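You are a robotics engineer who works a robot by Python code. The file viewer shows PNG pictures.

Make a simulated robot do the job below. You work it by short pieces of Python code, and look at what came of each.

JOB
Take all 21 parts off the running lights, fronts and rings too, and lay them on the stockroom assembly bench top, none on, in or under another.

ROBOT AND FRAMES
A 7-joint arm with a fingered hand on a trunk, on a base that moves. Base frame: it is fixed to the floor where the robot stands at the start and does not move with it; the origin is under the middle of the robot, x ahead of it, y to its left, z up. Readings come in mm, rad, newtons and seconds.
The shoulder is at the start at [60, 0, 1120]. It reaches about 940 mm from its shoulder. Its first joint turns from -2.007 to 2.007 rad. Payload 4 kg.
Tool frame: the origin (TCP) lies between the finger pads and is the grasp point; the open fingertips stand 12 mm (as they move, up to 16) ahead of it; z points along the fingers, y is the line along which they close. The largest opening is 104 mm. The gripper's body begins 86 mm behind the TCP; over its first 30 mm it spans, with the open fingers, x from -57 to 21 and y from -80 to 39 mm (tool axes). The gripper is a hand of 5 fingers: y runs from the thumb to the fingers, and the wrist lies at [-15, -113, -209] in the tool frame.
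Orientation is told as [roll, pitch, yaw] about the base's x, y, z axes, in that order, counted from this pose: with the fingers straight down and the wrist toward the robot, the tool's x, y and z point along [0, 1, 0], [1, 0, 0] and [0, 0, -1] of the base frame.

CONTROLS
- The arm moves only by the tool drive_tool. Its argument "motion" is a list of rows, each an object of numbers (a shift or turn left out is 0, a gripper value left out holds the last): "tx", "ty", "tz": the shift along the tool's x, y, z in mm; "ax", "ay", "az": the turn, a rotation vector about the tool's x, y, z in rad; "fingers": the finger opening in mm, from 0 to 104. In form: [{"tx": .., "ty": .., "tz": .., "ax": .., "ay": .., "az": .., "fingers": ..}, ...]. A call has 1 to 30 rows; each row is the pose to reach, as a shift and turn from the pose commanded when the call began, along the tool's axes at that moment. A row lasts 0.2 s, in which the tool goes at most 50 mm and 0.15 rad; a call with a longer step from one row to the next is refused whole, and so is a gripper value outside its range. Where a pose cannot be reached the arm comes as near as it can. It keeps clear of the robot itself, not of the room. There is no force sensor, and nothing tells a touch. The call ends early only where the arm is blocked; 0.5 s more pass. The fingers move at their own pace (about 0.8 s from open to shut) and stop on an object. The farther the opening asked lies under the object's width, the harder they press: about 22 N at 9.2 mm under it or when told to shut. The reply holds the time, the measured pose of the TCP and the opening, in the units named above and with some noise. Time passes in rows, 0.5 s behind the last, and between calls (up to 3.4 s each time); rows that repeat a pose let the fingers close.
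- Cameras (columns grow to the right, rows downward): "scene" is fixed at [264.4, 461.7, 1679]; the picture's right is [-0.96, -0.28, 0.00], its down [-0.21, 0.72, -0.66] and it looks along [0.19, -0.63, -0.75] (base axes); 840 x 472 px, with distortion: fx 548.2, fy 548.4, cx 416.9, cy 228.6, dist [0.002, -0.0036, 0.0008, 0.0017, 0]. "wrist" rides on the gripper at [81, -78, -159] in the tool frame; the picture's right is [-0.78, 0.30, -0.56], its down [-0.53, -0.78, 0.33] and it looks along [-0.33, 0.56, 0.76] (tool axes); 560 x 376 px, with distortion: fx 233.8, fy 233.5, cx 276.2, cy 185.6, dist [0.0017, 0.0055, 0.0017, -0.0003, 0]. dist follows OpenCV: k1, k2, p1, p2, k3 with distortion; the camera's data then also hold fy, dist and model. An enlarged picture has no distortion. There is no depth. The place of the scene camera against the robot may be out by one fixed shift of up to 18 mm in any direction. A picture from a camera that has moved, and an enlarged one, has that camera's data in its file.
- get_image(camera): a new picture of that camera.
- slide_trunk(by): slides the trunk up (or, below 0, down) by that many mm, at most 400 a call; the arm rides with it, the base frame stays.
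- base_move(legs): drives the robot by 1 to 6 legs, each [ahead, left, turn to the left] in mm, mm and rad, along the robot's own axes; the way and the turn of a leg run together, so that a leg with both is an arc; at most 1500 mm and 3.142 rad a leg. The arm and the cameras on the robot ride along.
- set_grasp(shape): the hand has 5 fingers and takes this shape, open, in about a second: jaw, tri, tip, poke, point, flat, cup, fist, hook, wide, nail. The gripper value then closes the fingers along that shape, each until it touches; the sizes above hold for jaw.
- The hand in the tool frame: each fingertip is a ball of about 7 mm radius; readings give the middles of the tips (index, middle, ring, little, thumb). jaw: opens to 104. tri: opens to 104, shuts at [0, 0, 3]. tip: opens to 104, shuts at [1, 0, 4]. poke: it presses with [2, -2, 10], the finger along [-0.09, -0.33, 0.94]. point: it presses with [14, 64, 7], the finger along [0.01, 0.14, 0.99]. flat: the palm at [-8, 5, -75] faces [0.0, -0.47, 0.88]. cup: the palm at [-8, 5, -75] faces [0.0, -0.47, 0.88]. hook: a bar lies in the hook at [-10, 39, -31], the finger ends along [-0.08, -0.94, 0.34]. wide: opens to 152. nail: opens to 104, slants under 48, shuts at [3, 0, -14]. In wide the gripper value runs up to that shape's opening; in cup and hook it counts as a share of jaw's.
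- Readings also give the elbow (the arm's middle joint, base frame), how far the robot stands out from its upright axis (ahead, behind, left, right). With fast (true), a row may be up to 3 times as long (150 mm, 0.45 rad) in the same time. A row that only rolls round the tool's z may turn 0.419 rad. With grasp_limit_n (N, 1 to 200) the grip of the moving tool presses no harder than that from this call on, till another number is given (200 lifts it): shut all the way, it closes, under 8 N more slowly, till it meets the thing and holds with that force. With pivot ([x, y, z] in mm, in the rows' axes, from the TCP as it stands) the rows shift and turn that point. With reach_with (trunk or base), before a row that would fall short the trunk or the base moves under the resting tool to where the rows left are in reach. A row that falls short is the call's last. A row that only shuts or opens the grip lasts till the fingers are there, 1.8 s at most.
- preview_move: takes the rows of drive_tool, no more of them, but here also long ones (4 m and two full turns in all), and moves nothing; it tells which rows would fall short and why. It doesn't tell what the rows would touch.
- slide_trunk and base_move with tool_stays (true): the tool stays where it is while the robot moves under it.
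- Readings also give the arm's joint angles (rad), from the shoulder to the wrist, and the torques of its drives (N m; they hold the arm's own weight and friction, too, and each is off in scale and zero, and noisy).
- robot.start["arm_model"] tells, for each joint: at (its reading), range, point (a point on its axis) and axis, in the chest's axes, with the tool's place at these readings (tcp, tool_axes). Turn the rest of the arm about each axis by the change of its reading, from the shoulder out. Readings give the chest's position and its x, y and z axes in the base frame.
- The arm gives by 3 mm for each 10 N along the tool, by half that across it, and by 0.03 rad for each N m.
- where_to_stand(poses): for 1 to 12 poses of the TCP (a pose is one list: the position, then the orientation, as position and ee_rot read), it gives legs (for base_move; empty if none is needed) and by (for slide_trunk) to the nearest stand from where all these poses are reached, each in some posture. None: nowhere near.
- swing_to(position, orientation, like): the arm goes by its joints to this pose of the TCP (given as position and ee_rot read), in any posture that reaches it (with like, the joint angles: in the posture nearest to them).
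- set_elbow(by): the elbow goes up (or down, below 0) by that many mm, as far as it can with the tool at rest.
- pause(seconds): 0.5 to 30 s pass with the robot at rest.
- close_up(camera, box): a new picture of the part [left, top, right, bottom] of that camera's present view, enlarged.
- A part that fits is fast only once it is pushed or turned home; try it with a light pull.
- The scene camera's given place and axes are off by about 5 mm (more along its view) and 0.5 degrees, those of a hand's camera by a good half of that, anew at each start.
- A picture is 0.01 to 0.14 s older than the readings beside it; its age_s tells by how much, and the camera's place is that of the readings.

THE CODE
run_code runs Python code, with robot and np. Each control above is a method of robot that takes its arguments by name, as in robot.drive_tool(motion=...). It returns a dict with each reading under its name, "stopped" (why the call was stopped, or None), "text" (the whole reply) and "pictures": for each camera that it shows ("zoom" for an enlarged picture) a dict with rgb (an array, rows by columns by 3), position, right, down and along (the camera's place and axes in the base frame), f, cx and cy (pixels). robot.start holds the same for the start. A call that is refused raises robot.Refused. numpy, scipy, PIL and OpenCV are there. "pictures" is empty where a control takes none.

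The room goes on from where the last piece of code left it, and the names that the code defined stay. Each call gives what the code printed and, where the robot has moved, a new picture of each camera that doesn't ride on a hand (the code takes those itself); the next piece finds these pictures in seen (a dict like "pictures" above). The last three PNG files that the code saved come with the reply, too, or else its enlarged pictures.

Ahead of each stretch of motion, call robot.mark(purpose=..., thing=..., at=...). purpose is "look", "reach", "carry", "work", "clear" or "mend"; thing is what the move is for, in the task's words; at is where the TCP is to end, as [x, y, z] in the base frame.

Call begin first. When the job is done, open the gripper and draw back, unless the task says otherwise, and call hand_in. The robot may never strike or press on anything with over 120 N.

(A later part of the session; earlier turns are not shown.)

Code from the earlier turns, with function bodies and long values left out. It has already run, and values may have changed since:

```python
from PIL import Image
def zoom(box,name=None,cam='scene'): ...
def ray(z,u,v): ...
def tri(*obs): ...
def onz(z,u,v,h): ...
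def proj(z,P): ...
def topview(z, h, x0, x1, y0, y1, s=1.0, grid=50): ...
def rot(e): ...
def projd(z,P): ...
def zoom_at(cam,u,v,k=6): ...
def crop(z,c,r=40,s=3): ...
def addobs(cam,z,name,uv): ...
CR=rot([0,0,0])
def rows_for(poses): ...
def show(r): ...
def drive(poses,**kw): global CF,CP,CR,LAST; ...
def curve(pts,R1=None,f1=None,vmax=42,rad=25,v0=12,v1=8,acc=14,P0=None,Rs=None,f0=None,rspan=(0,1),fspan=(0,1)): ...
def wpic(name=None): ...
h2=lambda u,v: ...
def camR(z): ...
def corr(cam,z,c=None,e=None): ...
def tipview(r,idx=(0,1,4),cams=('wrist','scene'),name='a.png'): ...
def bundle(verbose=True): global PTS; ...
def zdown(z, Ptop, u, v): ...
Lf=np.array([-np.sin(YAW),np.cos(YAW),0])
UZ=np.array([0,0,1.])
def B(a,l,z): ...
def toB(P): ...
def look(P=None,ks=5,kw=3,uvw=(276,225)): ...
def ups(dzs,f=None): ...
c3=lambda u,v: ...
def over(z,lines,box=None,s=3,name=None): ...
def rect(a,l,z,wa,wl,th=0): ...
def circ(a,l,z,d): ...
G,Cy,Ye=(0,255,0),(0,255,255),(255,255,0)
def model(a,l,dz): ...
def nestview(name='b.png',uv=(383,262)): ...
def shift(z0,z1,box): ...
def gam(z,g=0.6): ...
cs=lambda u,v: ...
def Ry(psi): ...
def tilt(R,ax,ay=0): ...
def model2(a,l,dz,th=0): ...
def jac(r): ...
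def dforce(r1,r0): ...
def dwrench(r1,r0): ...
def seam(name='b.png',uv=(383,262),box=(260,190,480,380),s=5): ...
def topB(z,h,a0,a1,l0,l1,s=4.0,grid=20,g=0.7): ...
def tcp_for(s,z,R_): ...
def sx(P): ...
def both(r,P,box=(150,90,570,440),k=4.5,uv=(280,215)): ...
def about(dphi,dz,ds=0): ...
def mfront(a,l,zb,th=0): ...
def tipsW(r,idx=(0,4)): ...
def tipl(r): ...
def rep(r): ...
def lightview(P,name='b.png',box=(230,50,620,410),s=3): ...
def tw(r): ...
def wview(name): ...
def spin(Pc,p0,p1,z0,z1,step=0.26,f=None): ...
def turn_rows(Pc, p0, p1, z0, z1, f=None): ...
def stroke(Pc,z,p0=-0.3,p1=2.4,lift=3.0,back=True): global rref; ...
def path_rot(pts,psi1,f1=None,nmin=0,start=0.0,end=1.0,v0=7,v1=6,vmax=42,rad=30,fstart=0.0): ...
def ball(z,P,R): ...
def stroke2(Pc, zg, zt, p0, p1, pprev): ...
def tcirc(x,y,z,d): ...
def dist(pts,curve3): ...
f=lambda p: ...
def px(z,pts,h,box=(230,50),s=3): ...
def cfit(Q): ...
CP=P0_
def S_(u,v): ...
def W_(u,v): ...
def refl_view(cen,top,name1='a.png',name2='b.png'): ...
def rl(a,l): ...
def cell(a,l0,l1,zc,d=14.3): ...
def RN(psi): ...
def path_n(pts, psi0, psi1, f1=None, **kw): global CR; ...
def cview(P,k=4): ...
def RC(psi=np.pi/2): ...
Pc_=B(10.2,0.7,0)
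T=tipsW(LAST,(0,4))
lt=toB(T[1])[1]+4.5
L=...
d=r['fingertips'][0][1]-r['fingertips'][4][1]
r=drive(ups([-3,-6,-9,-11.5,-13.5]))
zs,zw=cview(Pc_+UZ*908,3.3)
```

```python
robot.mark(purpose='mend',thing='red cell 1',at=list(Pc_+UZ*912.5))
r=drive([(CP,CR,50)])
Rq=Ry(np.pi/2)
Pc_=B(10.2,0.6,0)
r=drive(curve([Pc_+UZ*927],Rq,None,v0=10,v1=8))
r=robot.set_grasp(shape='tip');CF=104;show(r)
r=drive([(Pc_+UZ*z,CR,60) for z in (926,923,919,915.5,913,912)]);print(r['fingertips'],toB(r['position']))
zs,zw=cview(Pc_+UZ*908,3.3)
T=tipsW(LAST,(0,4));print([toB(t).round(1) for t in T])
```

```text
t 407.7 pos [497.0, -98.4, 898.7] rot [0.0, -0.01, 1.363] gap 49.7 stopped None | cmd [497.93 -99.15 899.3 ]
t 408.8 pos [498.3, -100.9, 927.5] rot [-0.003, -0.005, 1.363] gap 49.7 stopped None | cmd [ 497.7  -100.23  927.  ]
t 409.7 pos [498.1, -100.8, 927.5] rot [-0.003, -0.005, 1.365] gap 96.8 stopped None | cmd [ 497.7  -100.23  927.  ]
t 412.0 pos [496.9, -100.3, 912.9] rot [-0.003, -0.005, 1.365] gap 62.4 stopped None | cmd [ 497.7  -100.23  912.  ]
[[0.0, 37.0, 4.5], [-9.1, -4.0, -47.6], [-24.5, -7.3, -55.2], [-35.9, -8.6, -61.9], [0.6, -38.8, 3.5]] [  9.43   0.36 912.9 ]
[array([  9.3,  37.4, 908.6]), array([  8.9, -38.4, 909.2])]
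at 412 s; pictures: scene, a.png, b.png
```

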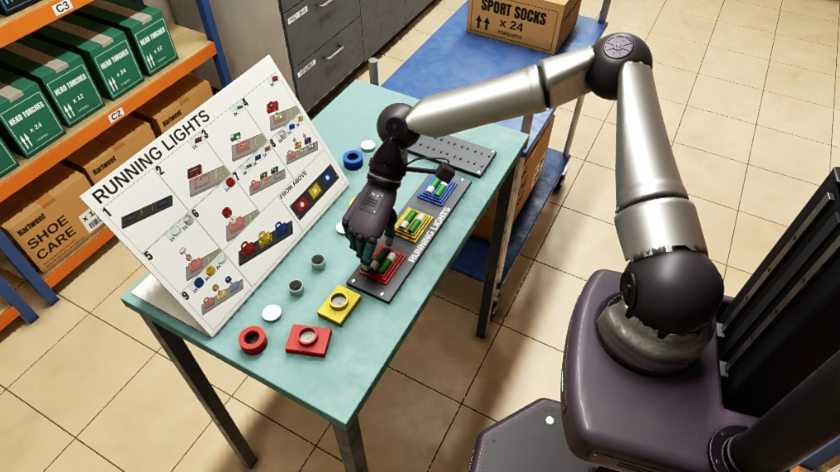

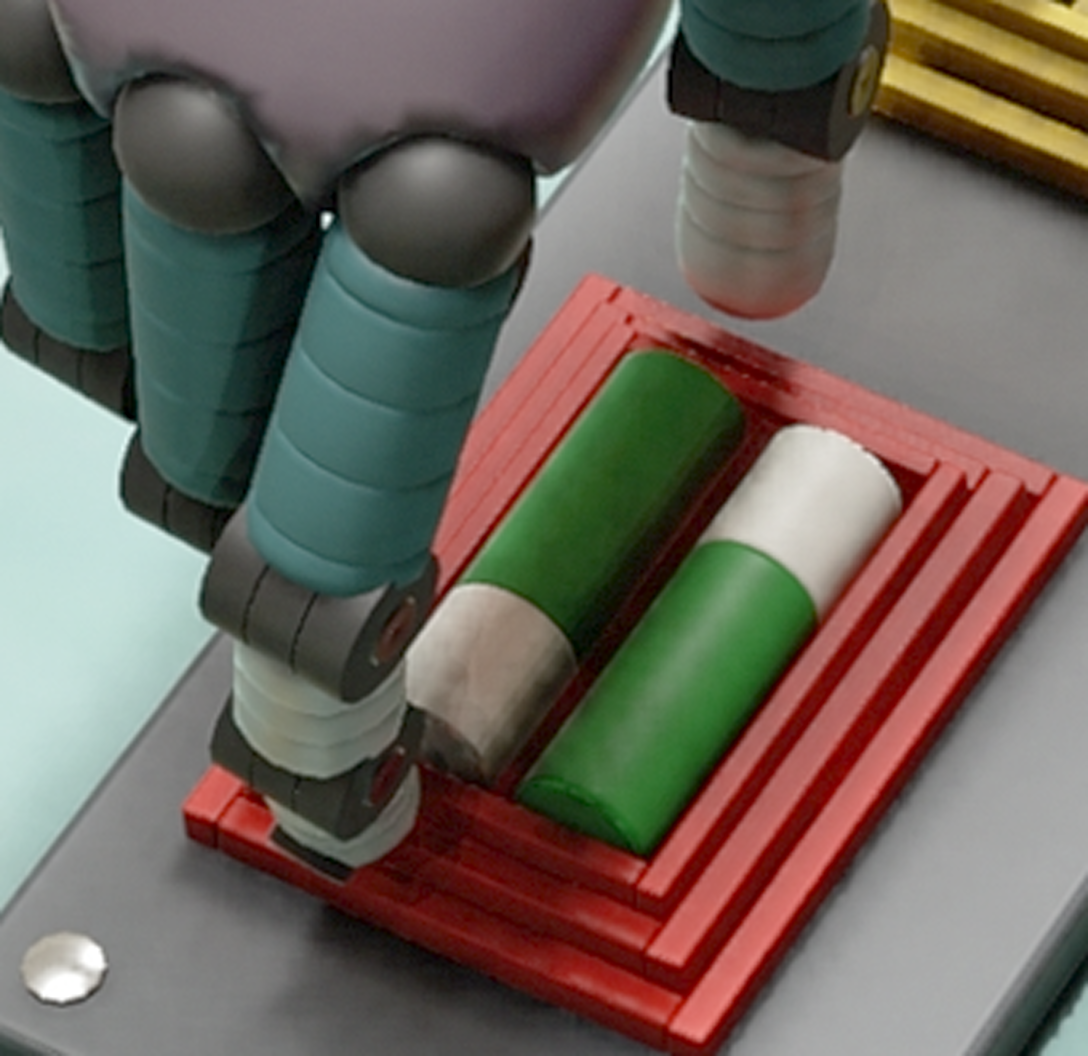

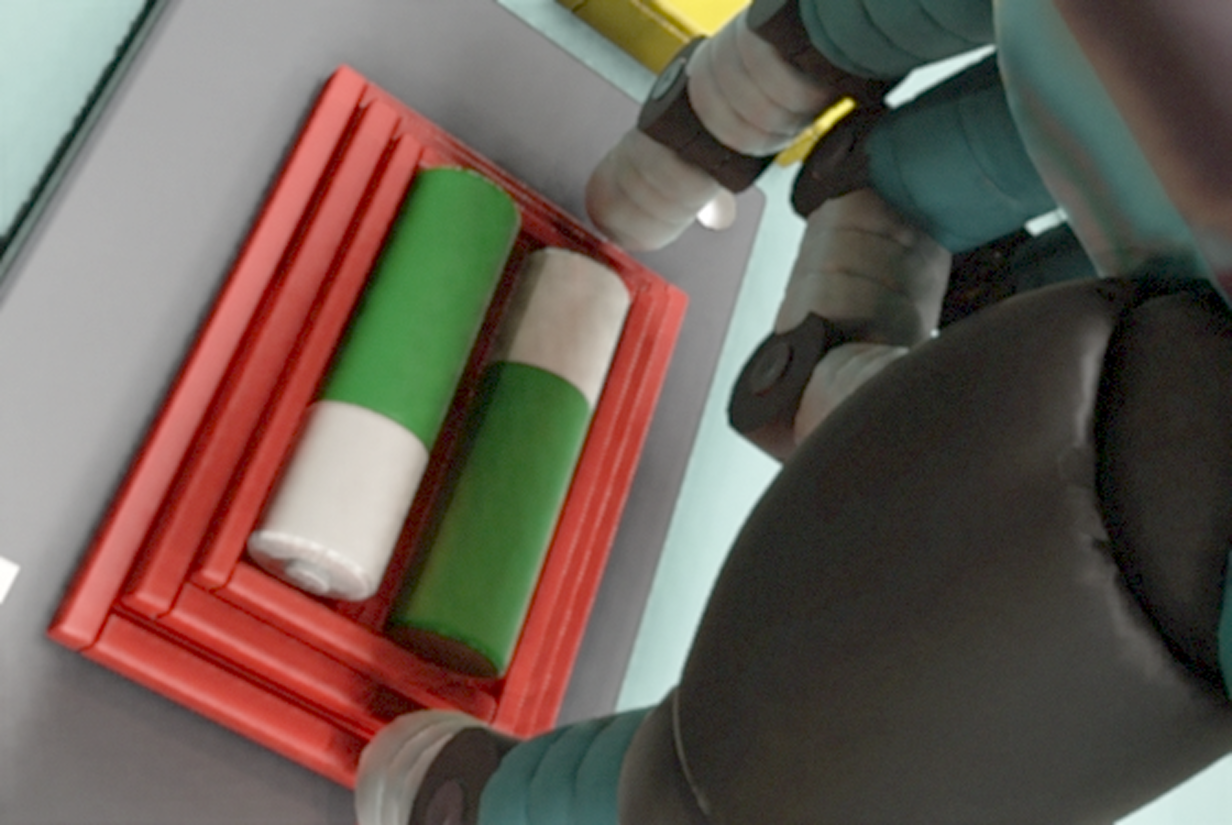

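```python
r=drive([(CP,CR,0)],grasp_limit_n=8);print(r['fingertips'],toB(r['position']))
zs,zw=cview(Pc_+UZ*908,3.3);Image.open('b.png').save('c.png')
d=r['fingertips'][0][1]-r['fingertips'][4][1];print('tips apart',d)
if d>58:
    robot.mark(purpose='carry',thing='red cell 1',at=list(B(80,-5,900)))
    r=drive(ups([2,4,6]));print(r['fingertips'],toB(r['position']))
    zs,zw=cview(Pc_+UZ*908,3.3)
```

```text
t 413.5 pos [497.1, -99.9, 913.4] rot [-0.003, -0.005, 1.365] gap 42.1 stopped None | cmd [ 497.7  -100.23  912.  ]
[[-0.1, 27.6, 4.3], [-9.0, -4.2, -50.1], [-25.4, -6.9, -58.3], [-35.7, -7.6, -63.3], [0.0, -29.9, 2.6]] [  9.54   0.79 913.4 ]
tips apart 57.5
at 414 s; pictures: scene, a.png, b.png, c.png
```

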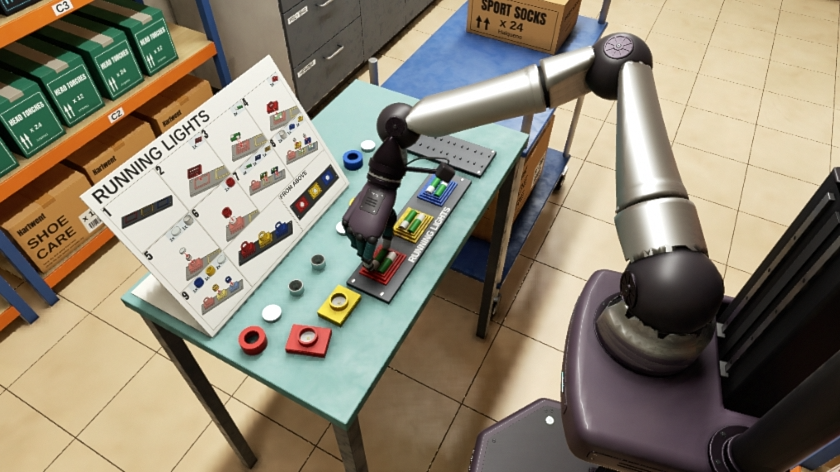

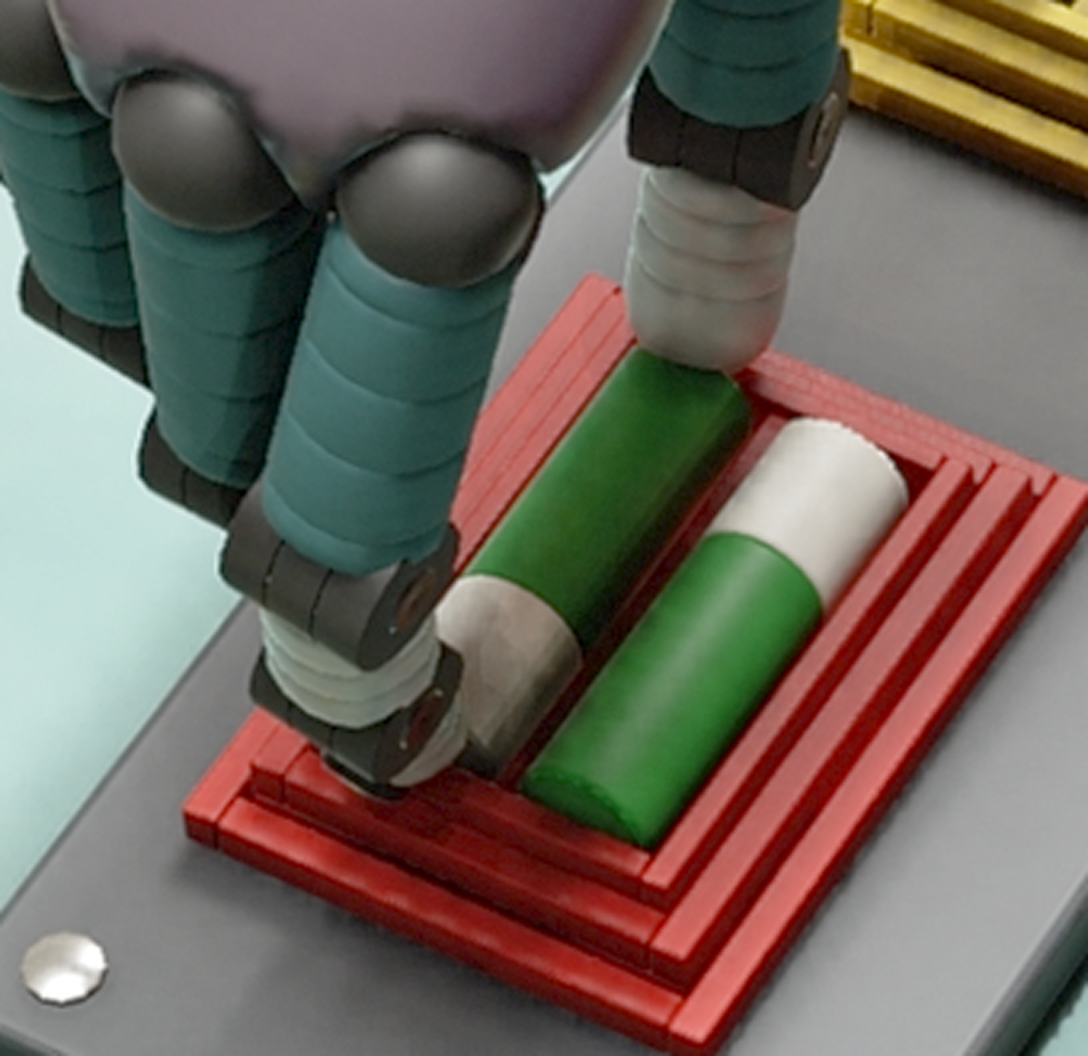

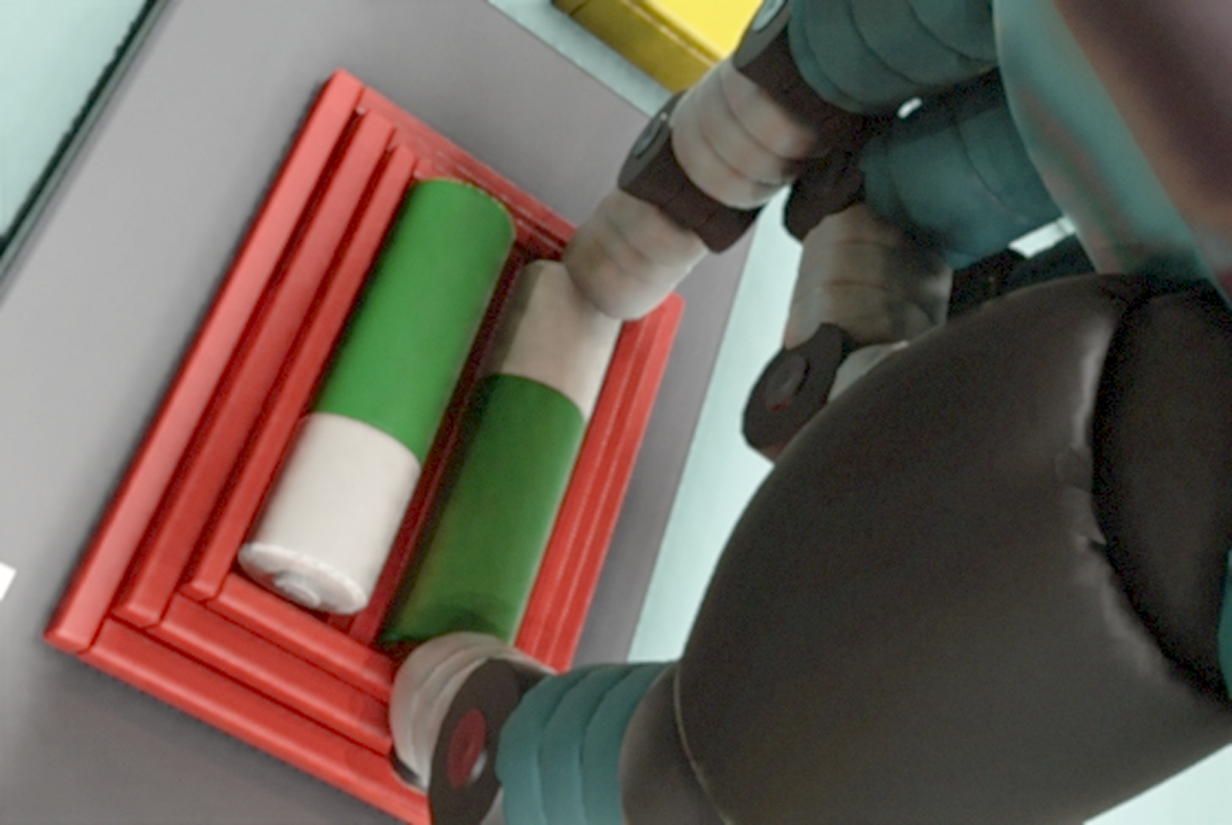

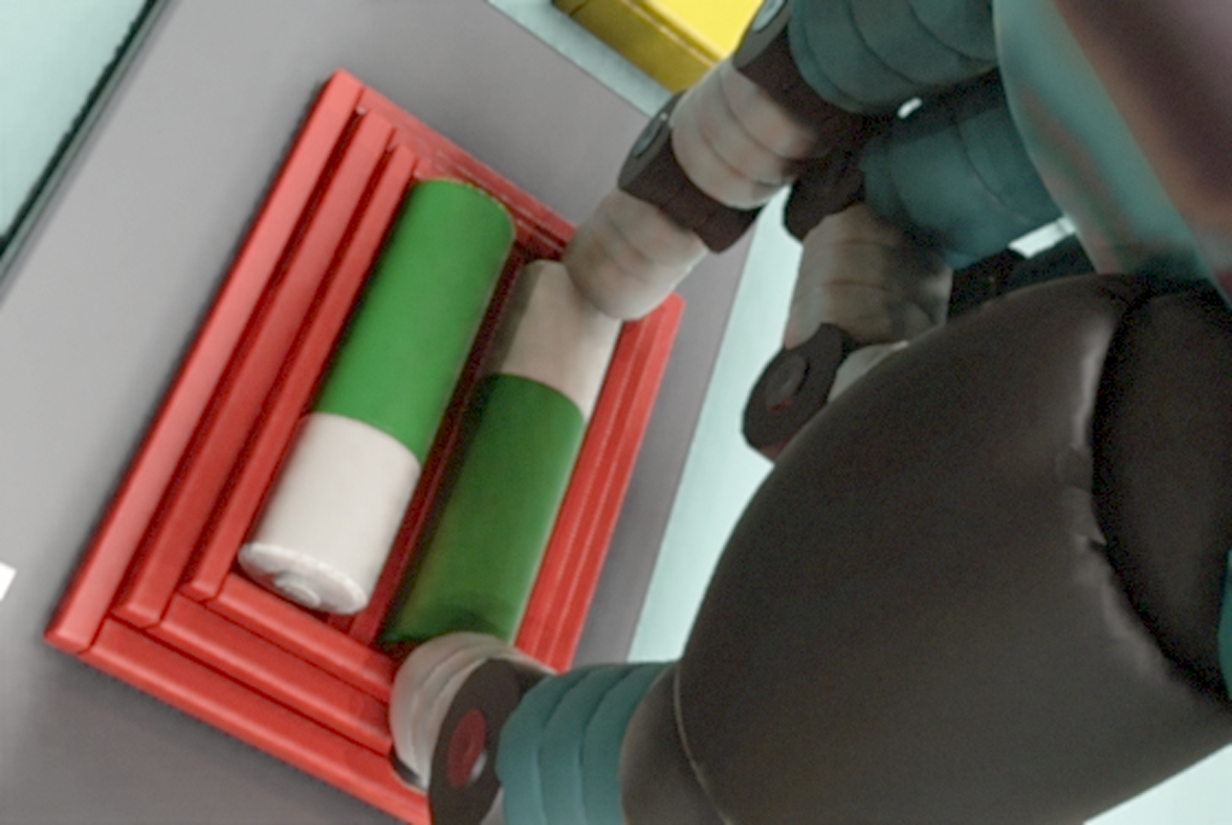

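```python
robot.mark(purpose='carry',thing='red cell 1',at=list(B(80,-5,900)))
r=drive(ups([2.5,5,7]));print(r['fingertips'],toB(r['position']))
zs,zw=cview(Pc_+UZ*908,3.3)
```

```text
t 414.7 pos [497.8, -99.9, 918.0] rot [-0.003, -0.005, 1.365] gap 40.0 stopped None | cmd [ 497.7  -100.23  919.  ]
[[-0.1, 27.6, 4.3], [-9.2, -2.5, -57.9], [-24.5, -5.2, -65.4], [-36.6, -4.9, -71.3], [0.0, -29.9, 2.6]] [ 10.23   0.94 918.  ]
at 415 s; pictures: scene, a.png, b.png
```

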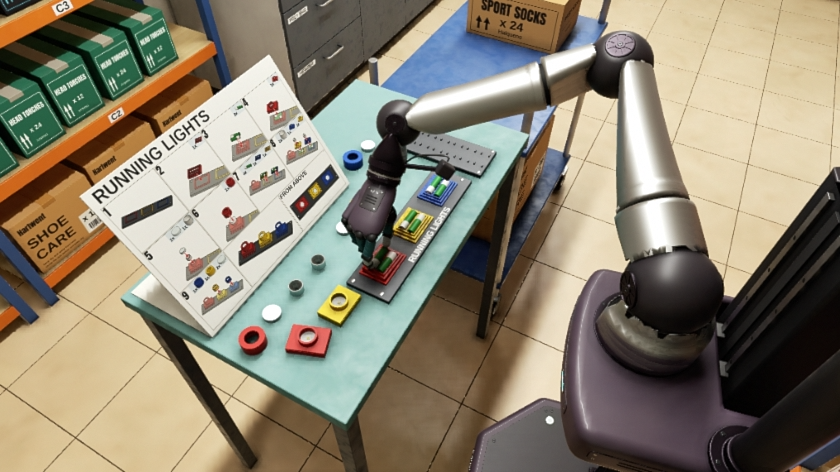

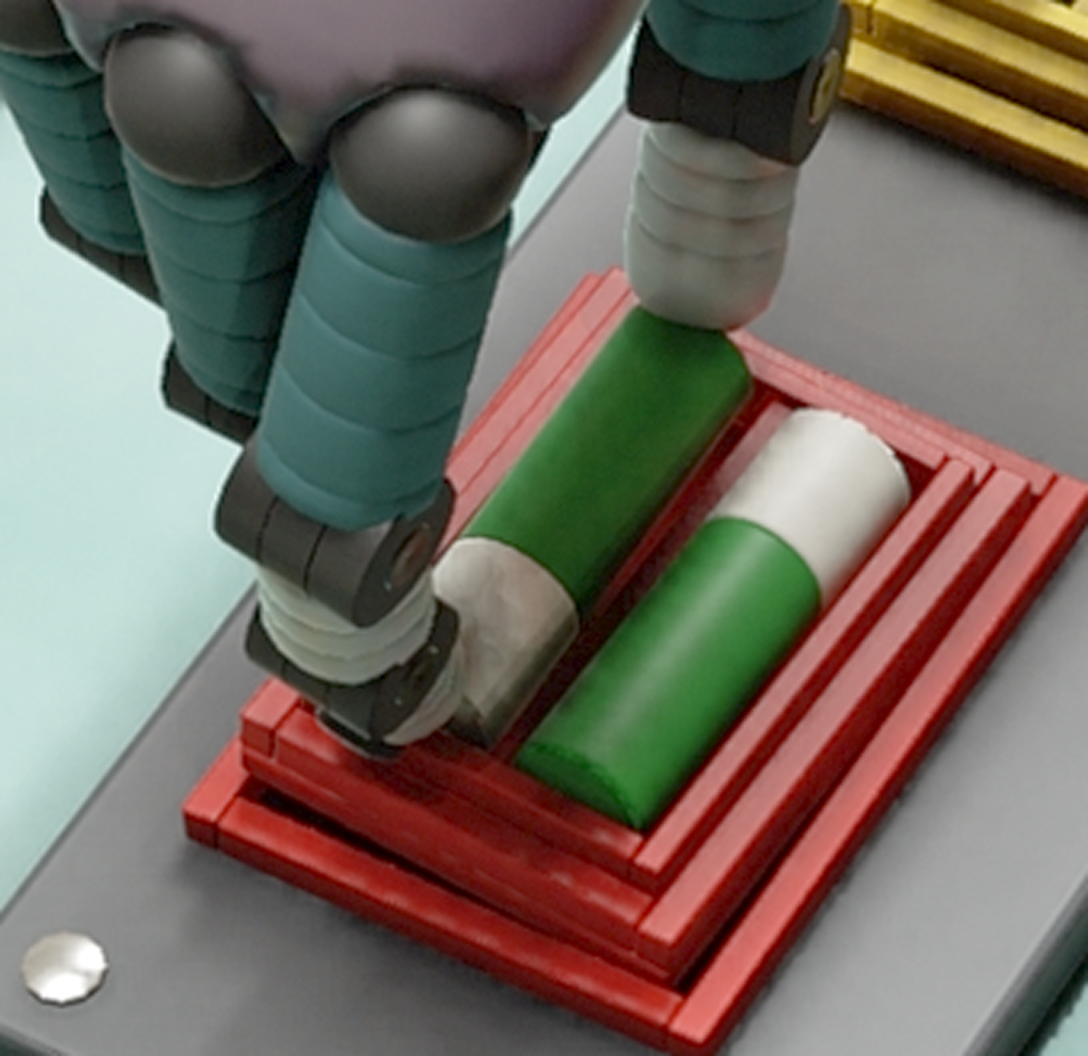

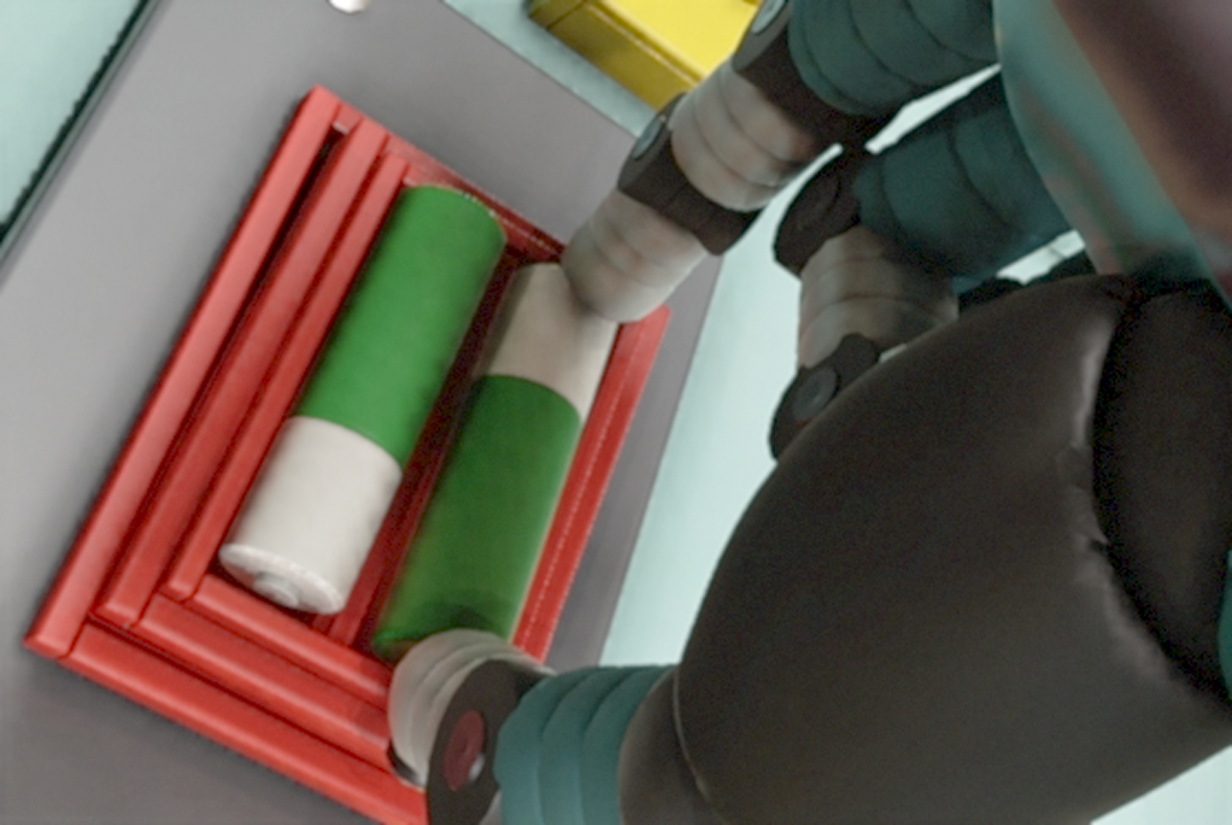

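```python
robot.mark(purpose='mend',thing='red cell 1',at=list(Pc_+UZ*911.5))
r=drive([(Pc_+UZ*z,CR,None) for z in (916,913,911.2)]+[(Pc_+UZ*911.2,CR,46)]);print(r['fingertips'],toB(r['position']))
zs,zw=cview(Pc_+UZ*908,3.3)
```

```text
t 416.5 pos [497.1, -99.9, 914.5] rot [-0.005, -0.011, 1.363] gap 44.3 stopped None | cmd [ 497.7  -100.23  911.2 ]
[[-0.1, 28.6, 4.2], [-9.2, -2.5, -57.9], [-24.5, -5.2, -65.4], [-36.6, -4.9, -71.3], [0.1, -32.6, 3.2]] [  9.54   0.79 914.5 ]
at 417 s; pictures: scene, a.png, b.png
```

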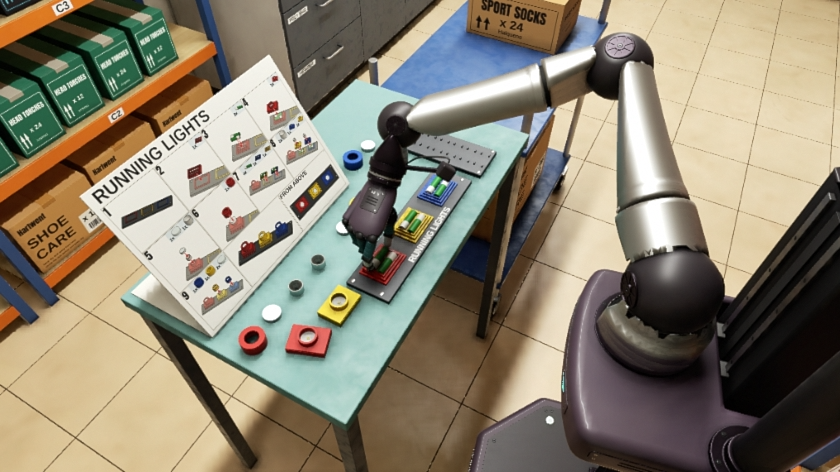

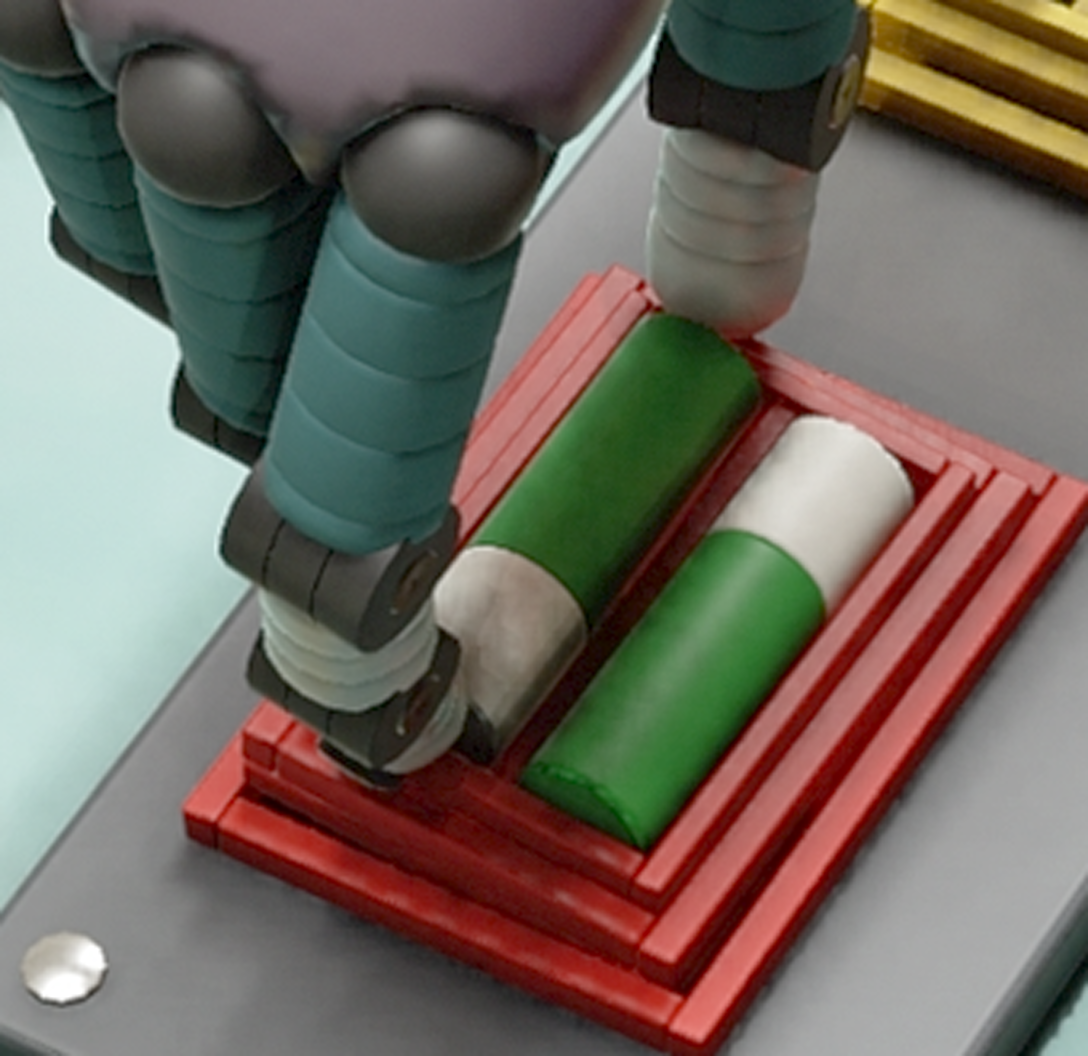

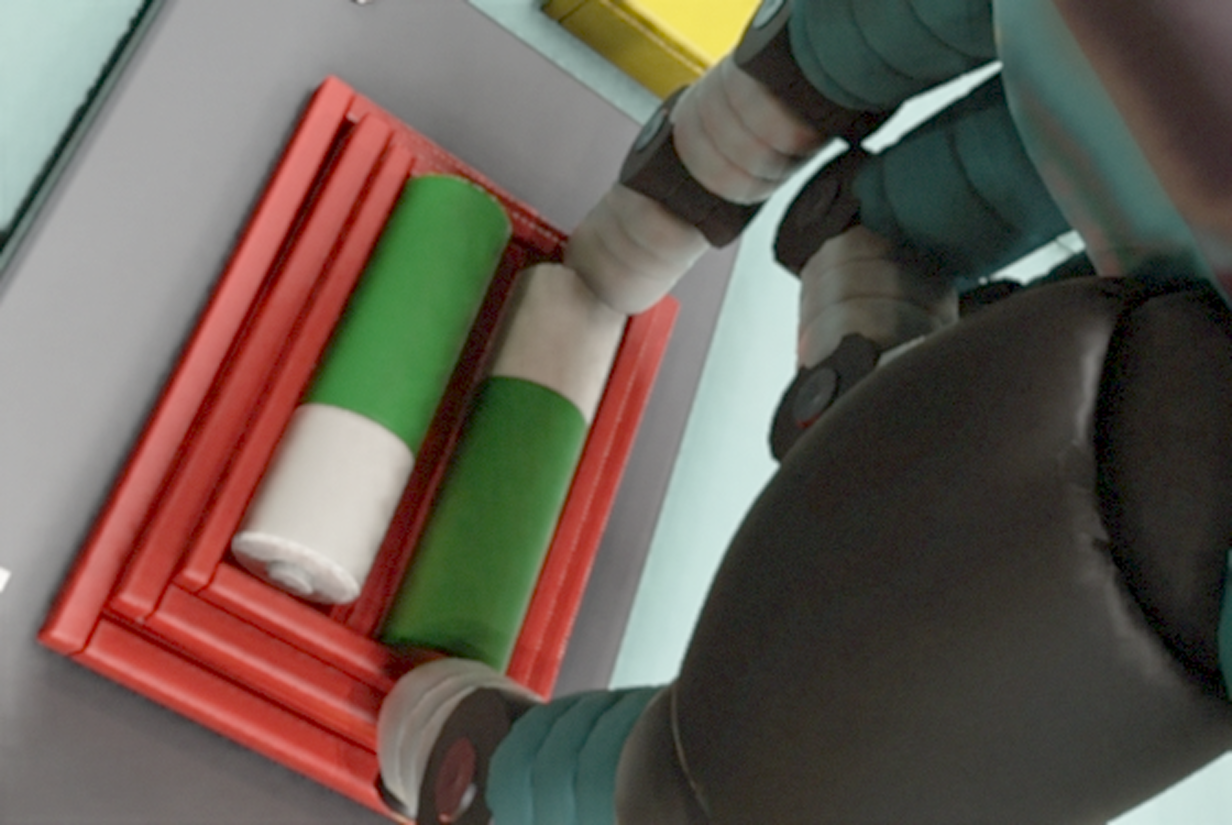

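```python
r=drive([(Pc_+Lf*dl+UZ*z,CR,None) for dl,z in ((0.8,912.3),(1.8,913),(2.4,913.5),(2.4,914.5),(2.4,917))]);print(r['fingertips'],toB(r['position']))
zs,zw=cview(Pc_+UZ*908,3.3)
```

```text
t 418.1 pos [498.7, -98.3, 916.8] rot [0.0, 0.001, 1.362] gap 46.0 stopped None | cmd [498.2  -97.88 917.  ]
[[0.1, 29.9, 4.1], [-8.7, -3.7, -46.7], [-25.7, -7.2, -55.1], [-35.9, -7.6, -61.8], [-0.3, -30.5, 3.0]] [ 10.78   2.69 916.8 ]
at 418 s; pictures: scene, a.png, b.png
```

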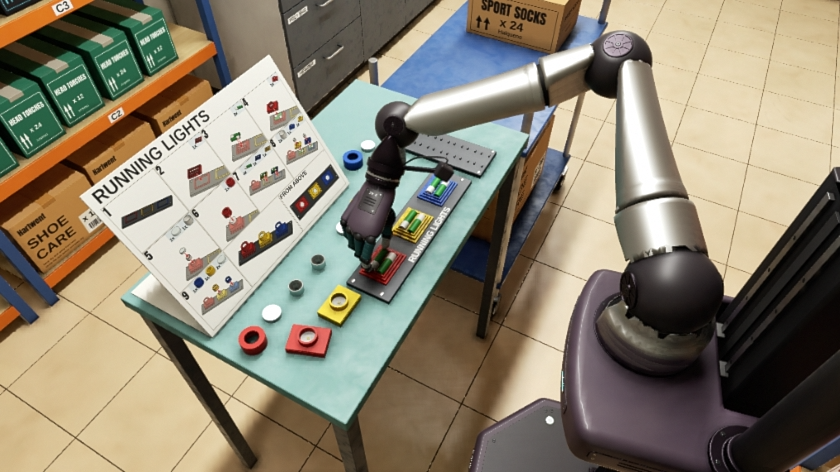

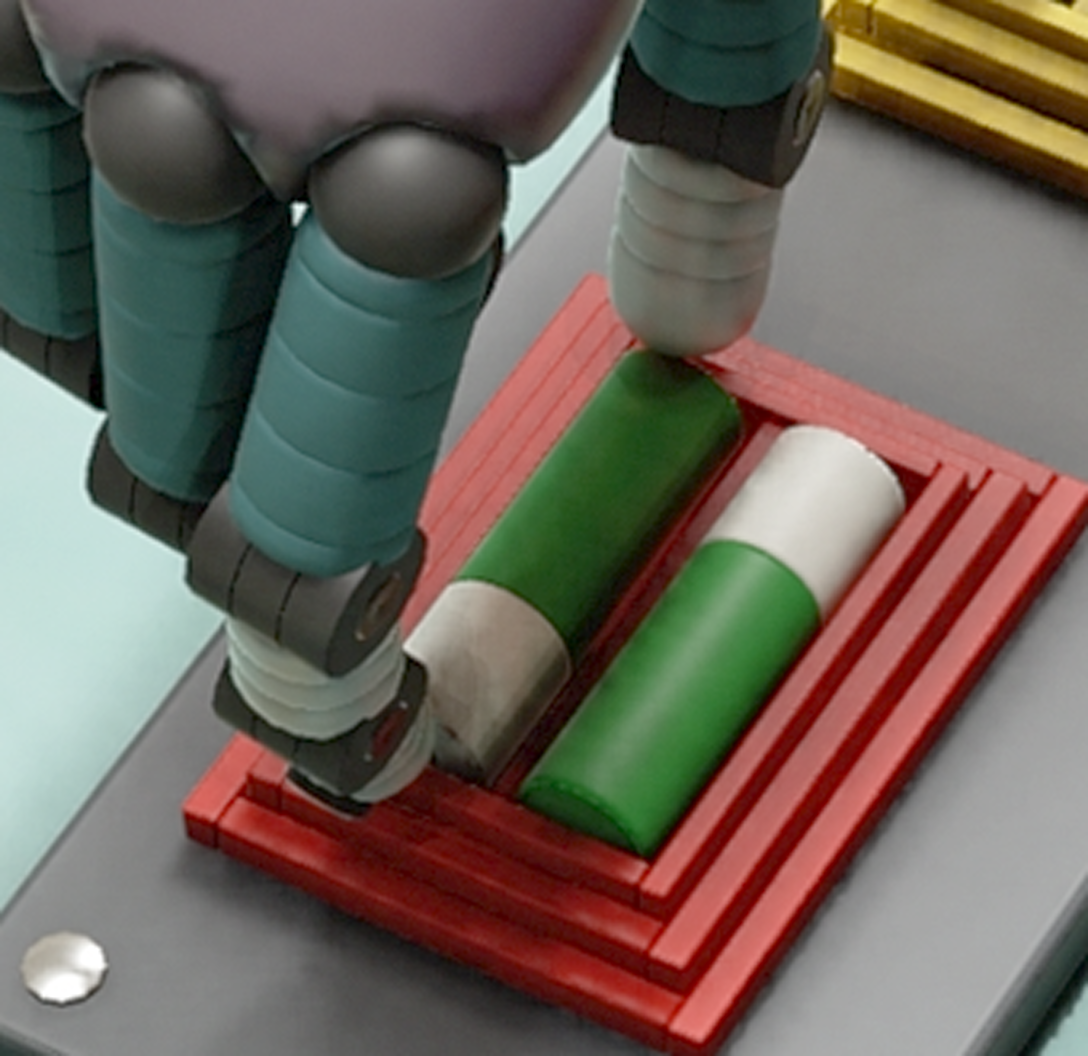

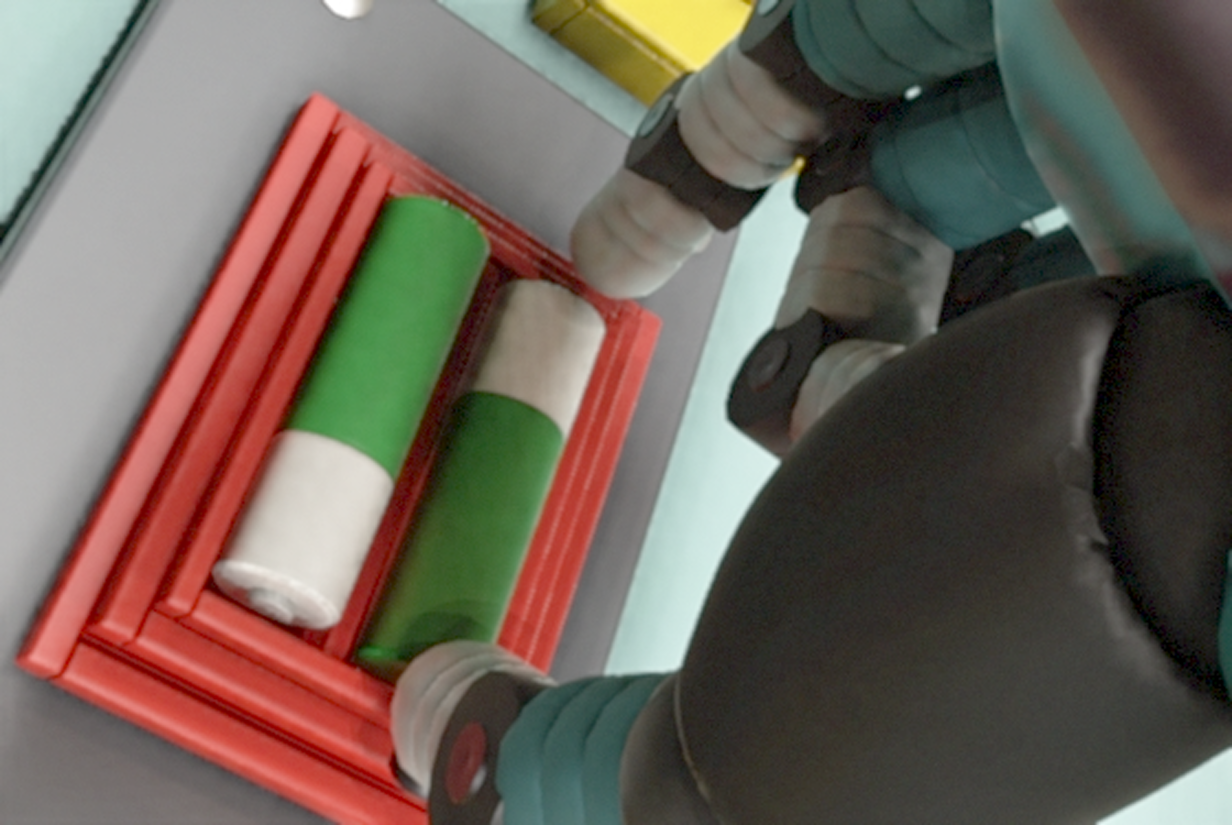

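```python
Rq=tilt(Ry(np.pi/2),-0.025)
Pc_=B(9.9,0.9,0)
r=drive([(CP,CR,55),(Pc_+UZ*913.5,Rq,None),(Pc_+UZ*910.8,Rq,None),(Pc_+UZ*910.8,Rq,0)],grasp_limit_n=2.5);print(r['fingertips'],toB(r['position']))
T=tipsW(LAST,(0,4));print([toB(t).round(1) for t in T])
zs,zw=cview(Pc_+UZ*908,3.3)
```

```text
t 420.6 pos [497.7, -100.5, 911.8] rot [0.006, -0.028, 1.363] gap 44.8 stopped None | cmd [497.47 -99.87 910.8 ]
[[-0.5, 29.6, 3.6], [-8.3, -2.9, -51.6], [-25.4, -5.6, -60.0], [-37.1, -6.6, -65.3], [0.1, -31.6, 3.2]] [ 10.25   0.33 911.8 ]
[array([ 10.7,  30. , 909. ]), array([ 10.2, -31.2, 907.7])]
at 421 s; pictures: scene, a.png, b.png
```

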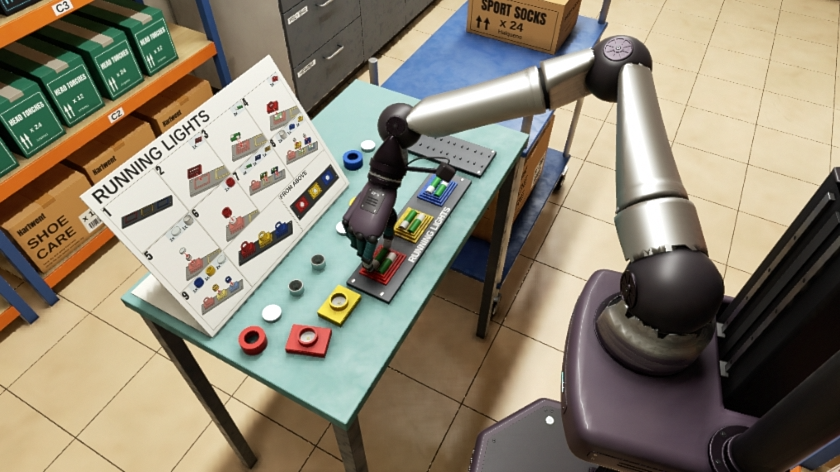

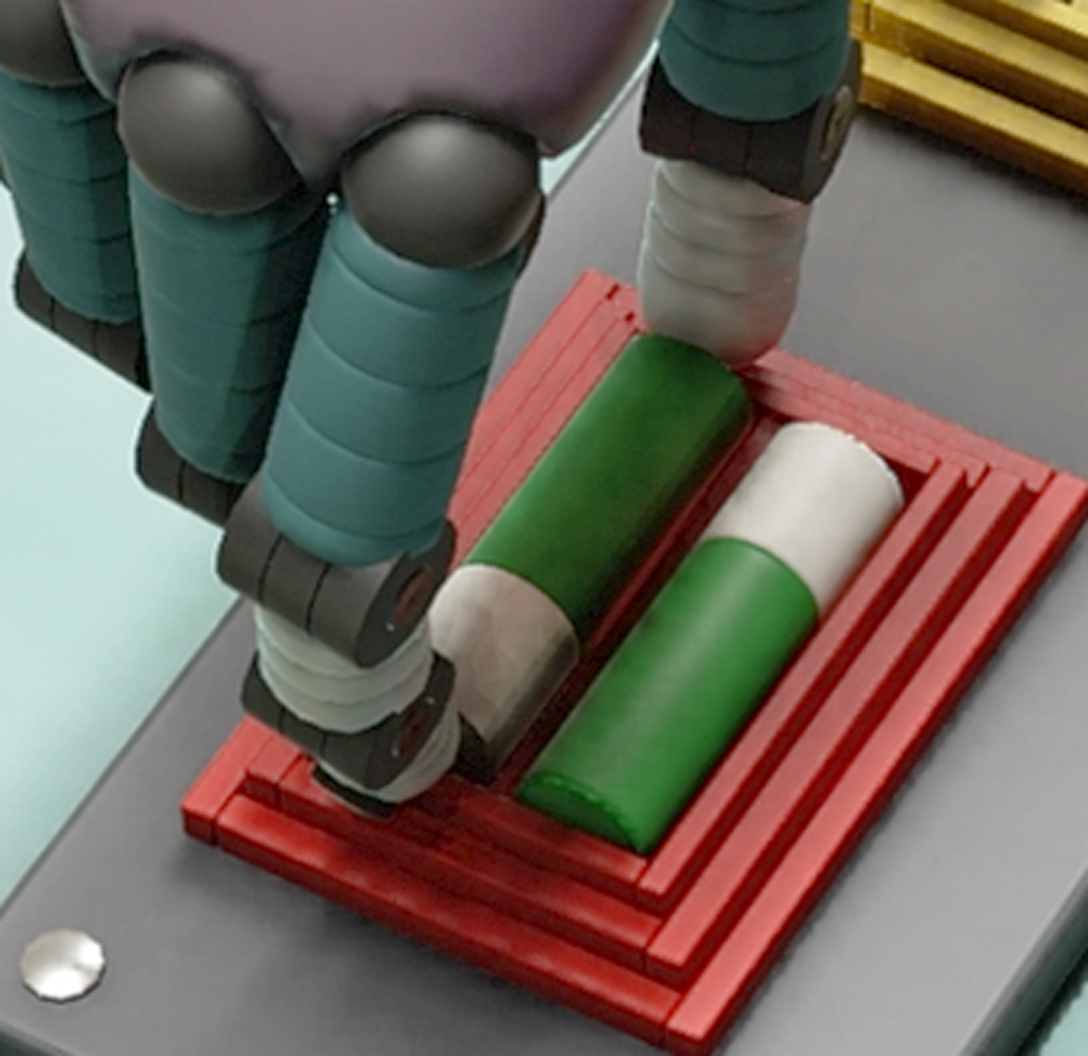

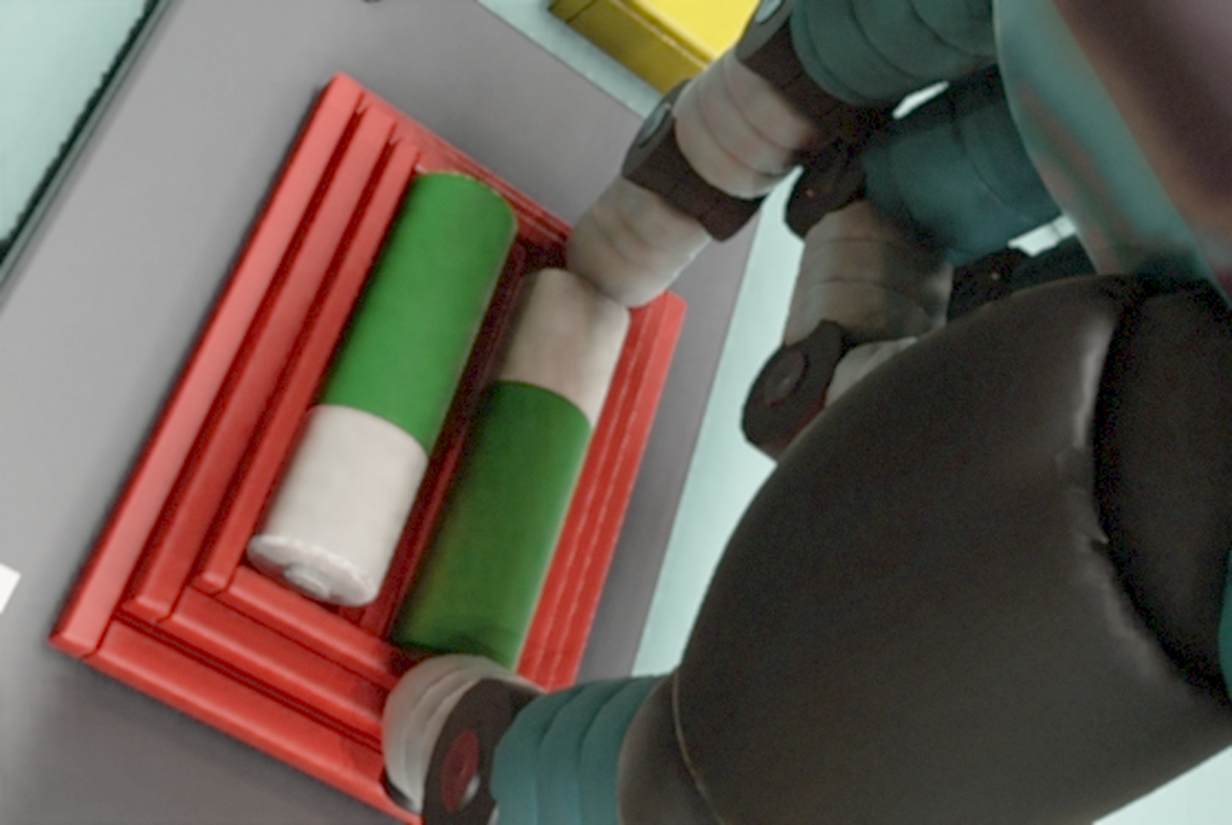

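```python
robot.mark(purpose='carry',thing='red cell 1',at=list(B(80,-5,900)))
r=drive(ups([2.5,5]));print(r['fingertips'],toB(r['position']))
zs,zw=cview(Pc_+UZ*908,3.3)
```

```text
t 421.5 pos [497.5, -101.3, 915.5] rot [0.006, -0.028, 1.363] gap 44.2 stopped None | cmd [497.47 -99.87 915.8 ]
[[0.0, 27.4, 4.2], [-8.3, -2.9, -51.6], [-25.4, -5.6, -60.0], [-37.1, -6.6, -65.3], [-0.2, -31.1, 3.8]] [ 10.22  -0.49 915.5 ]
at 421 s; pictures: scene, a.png, b.png
```

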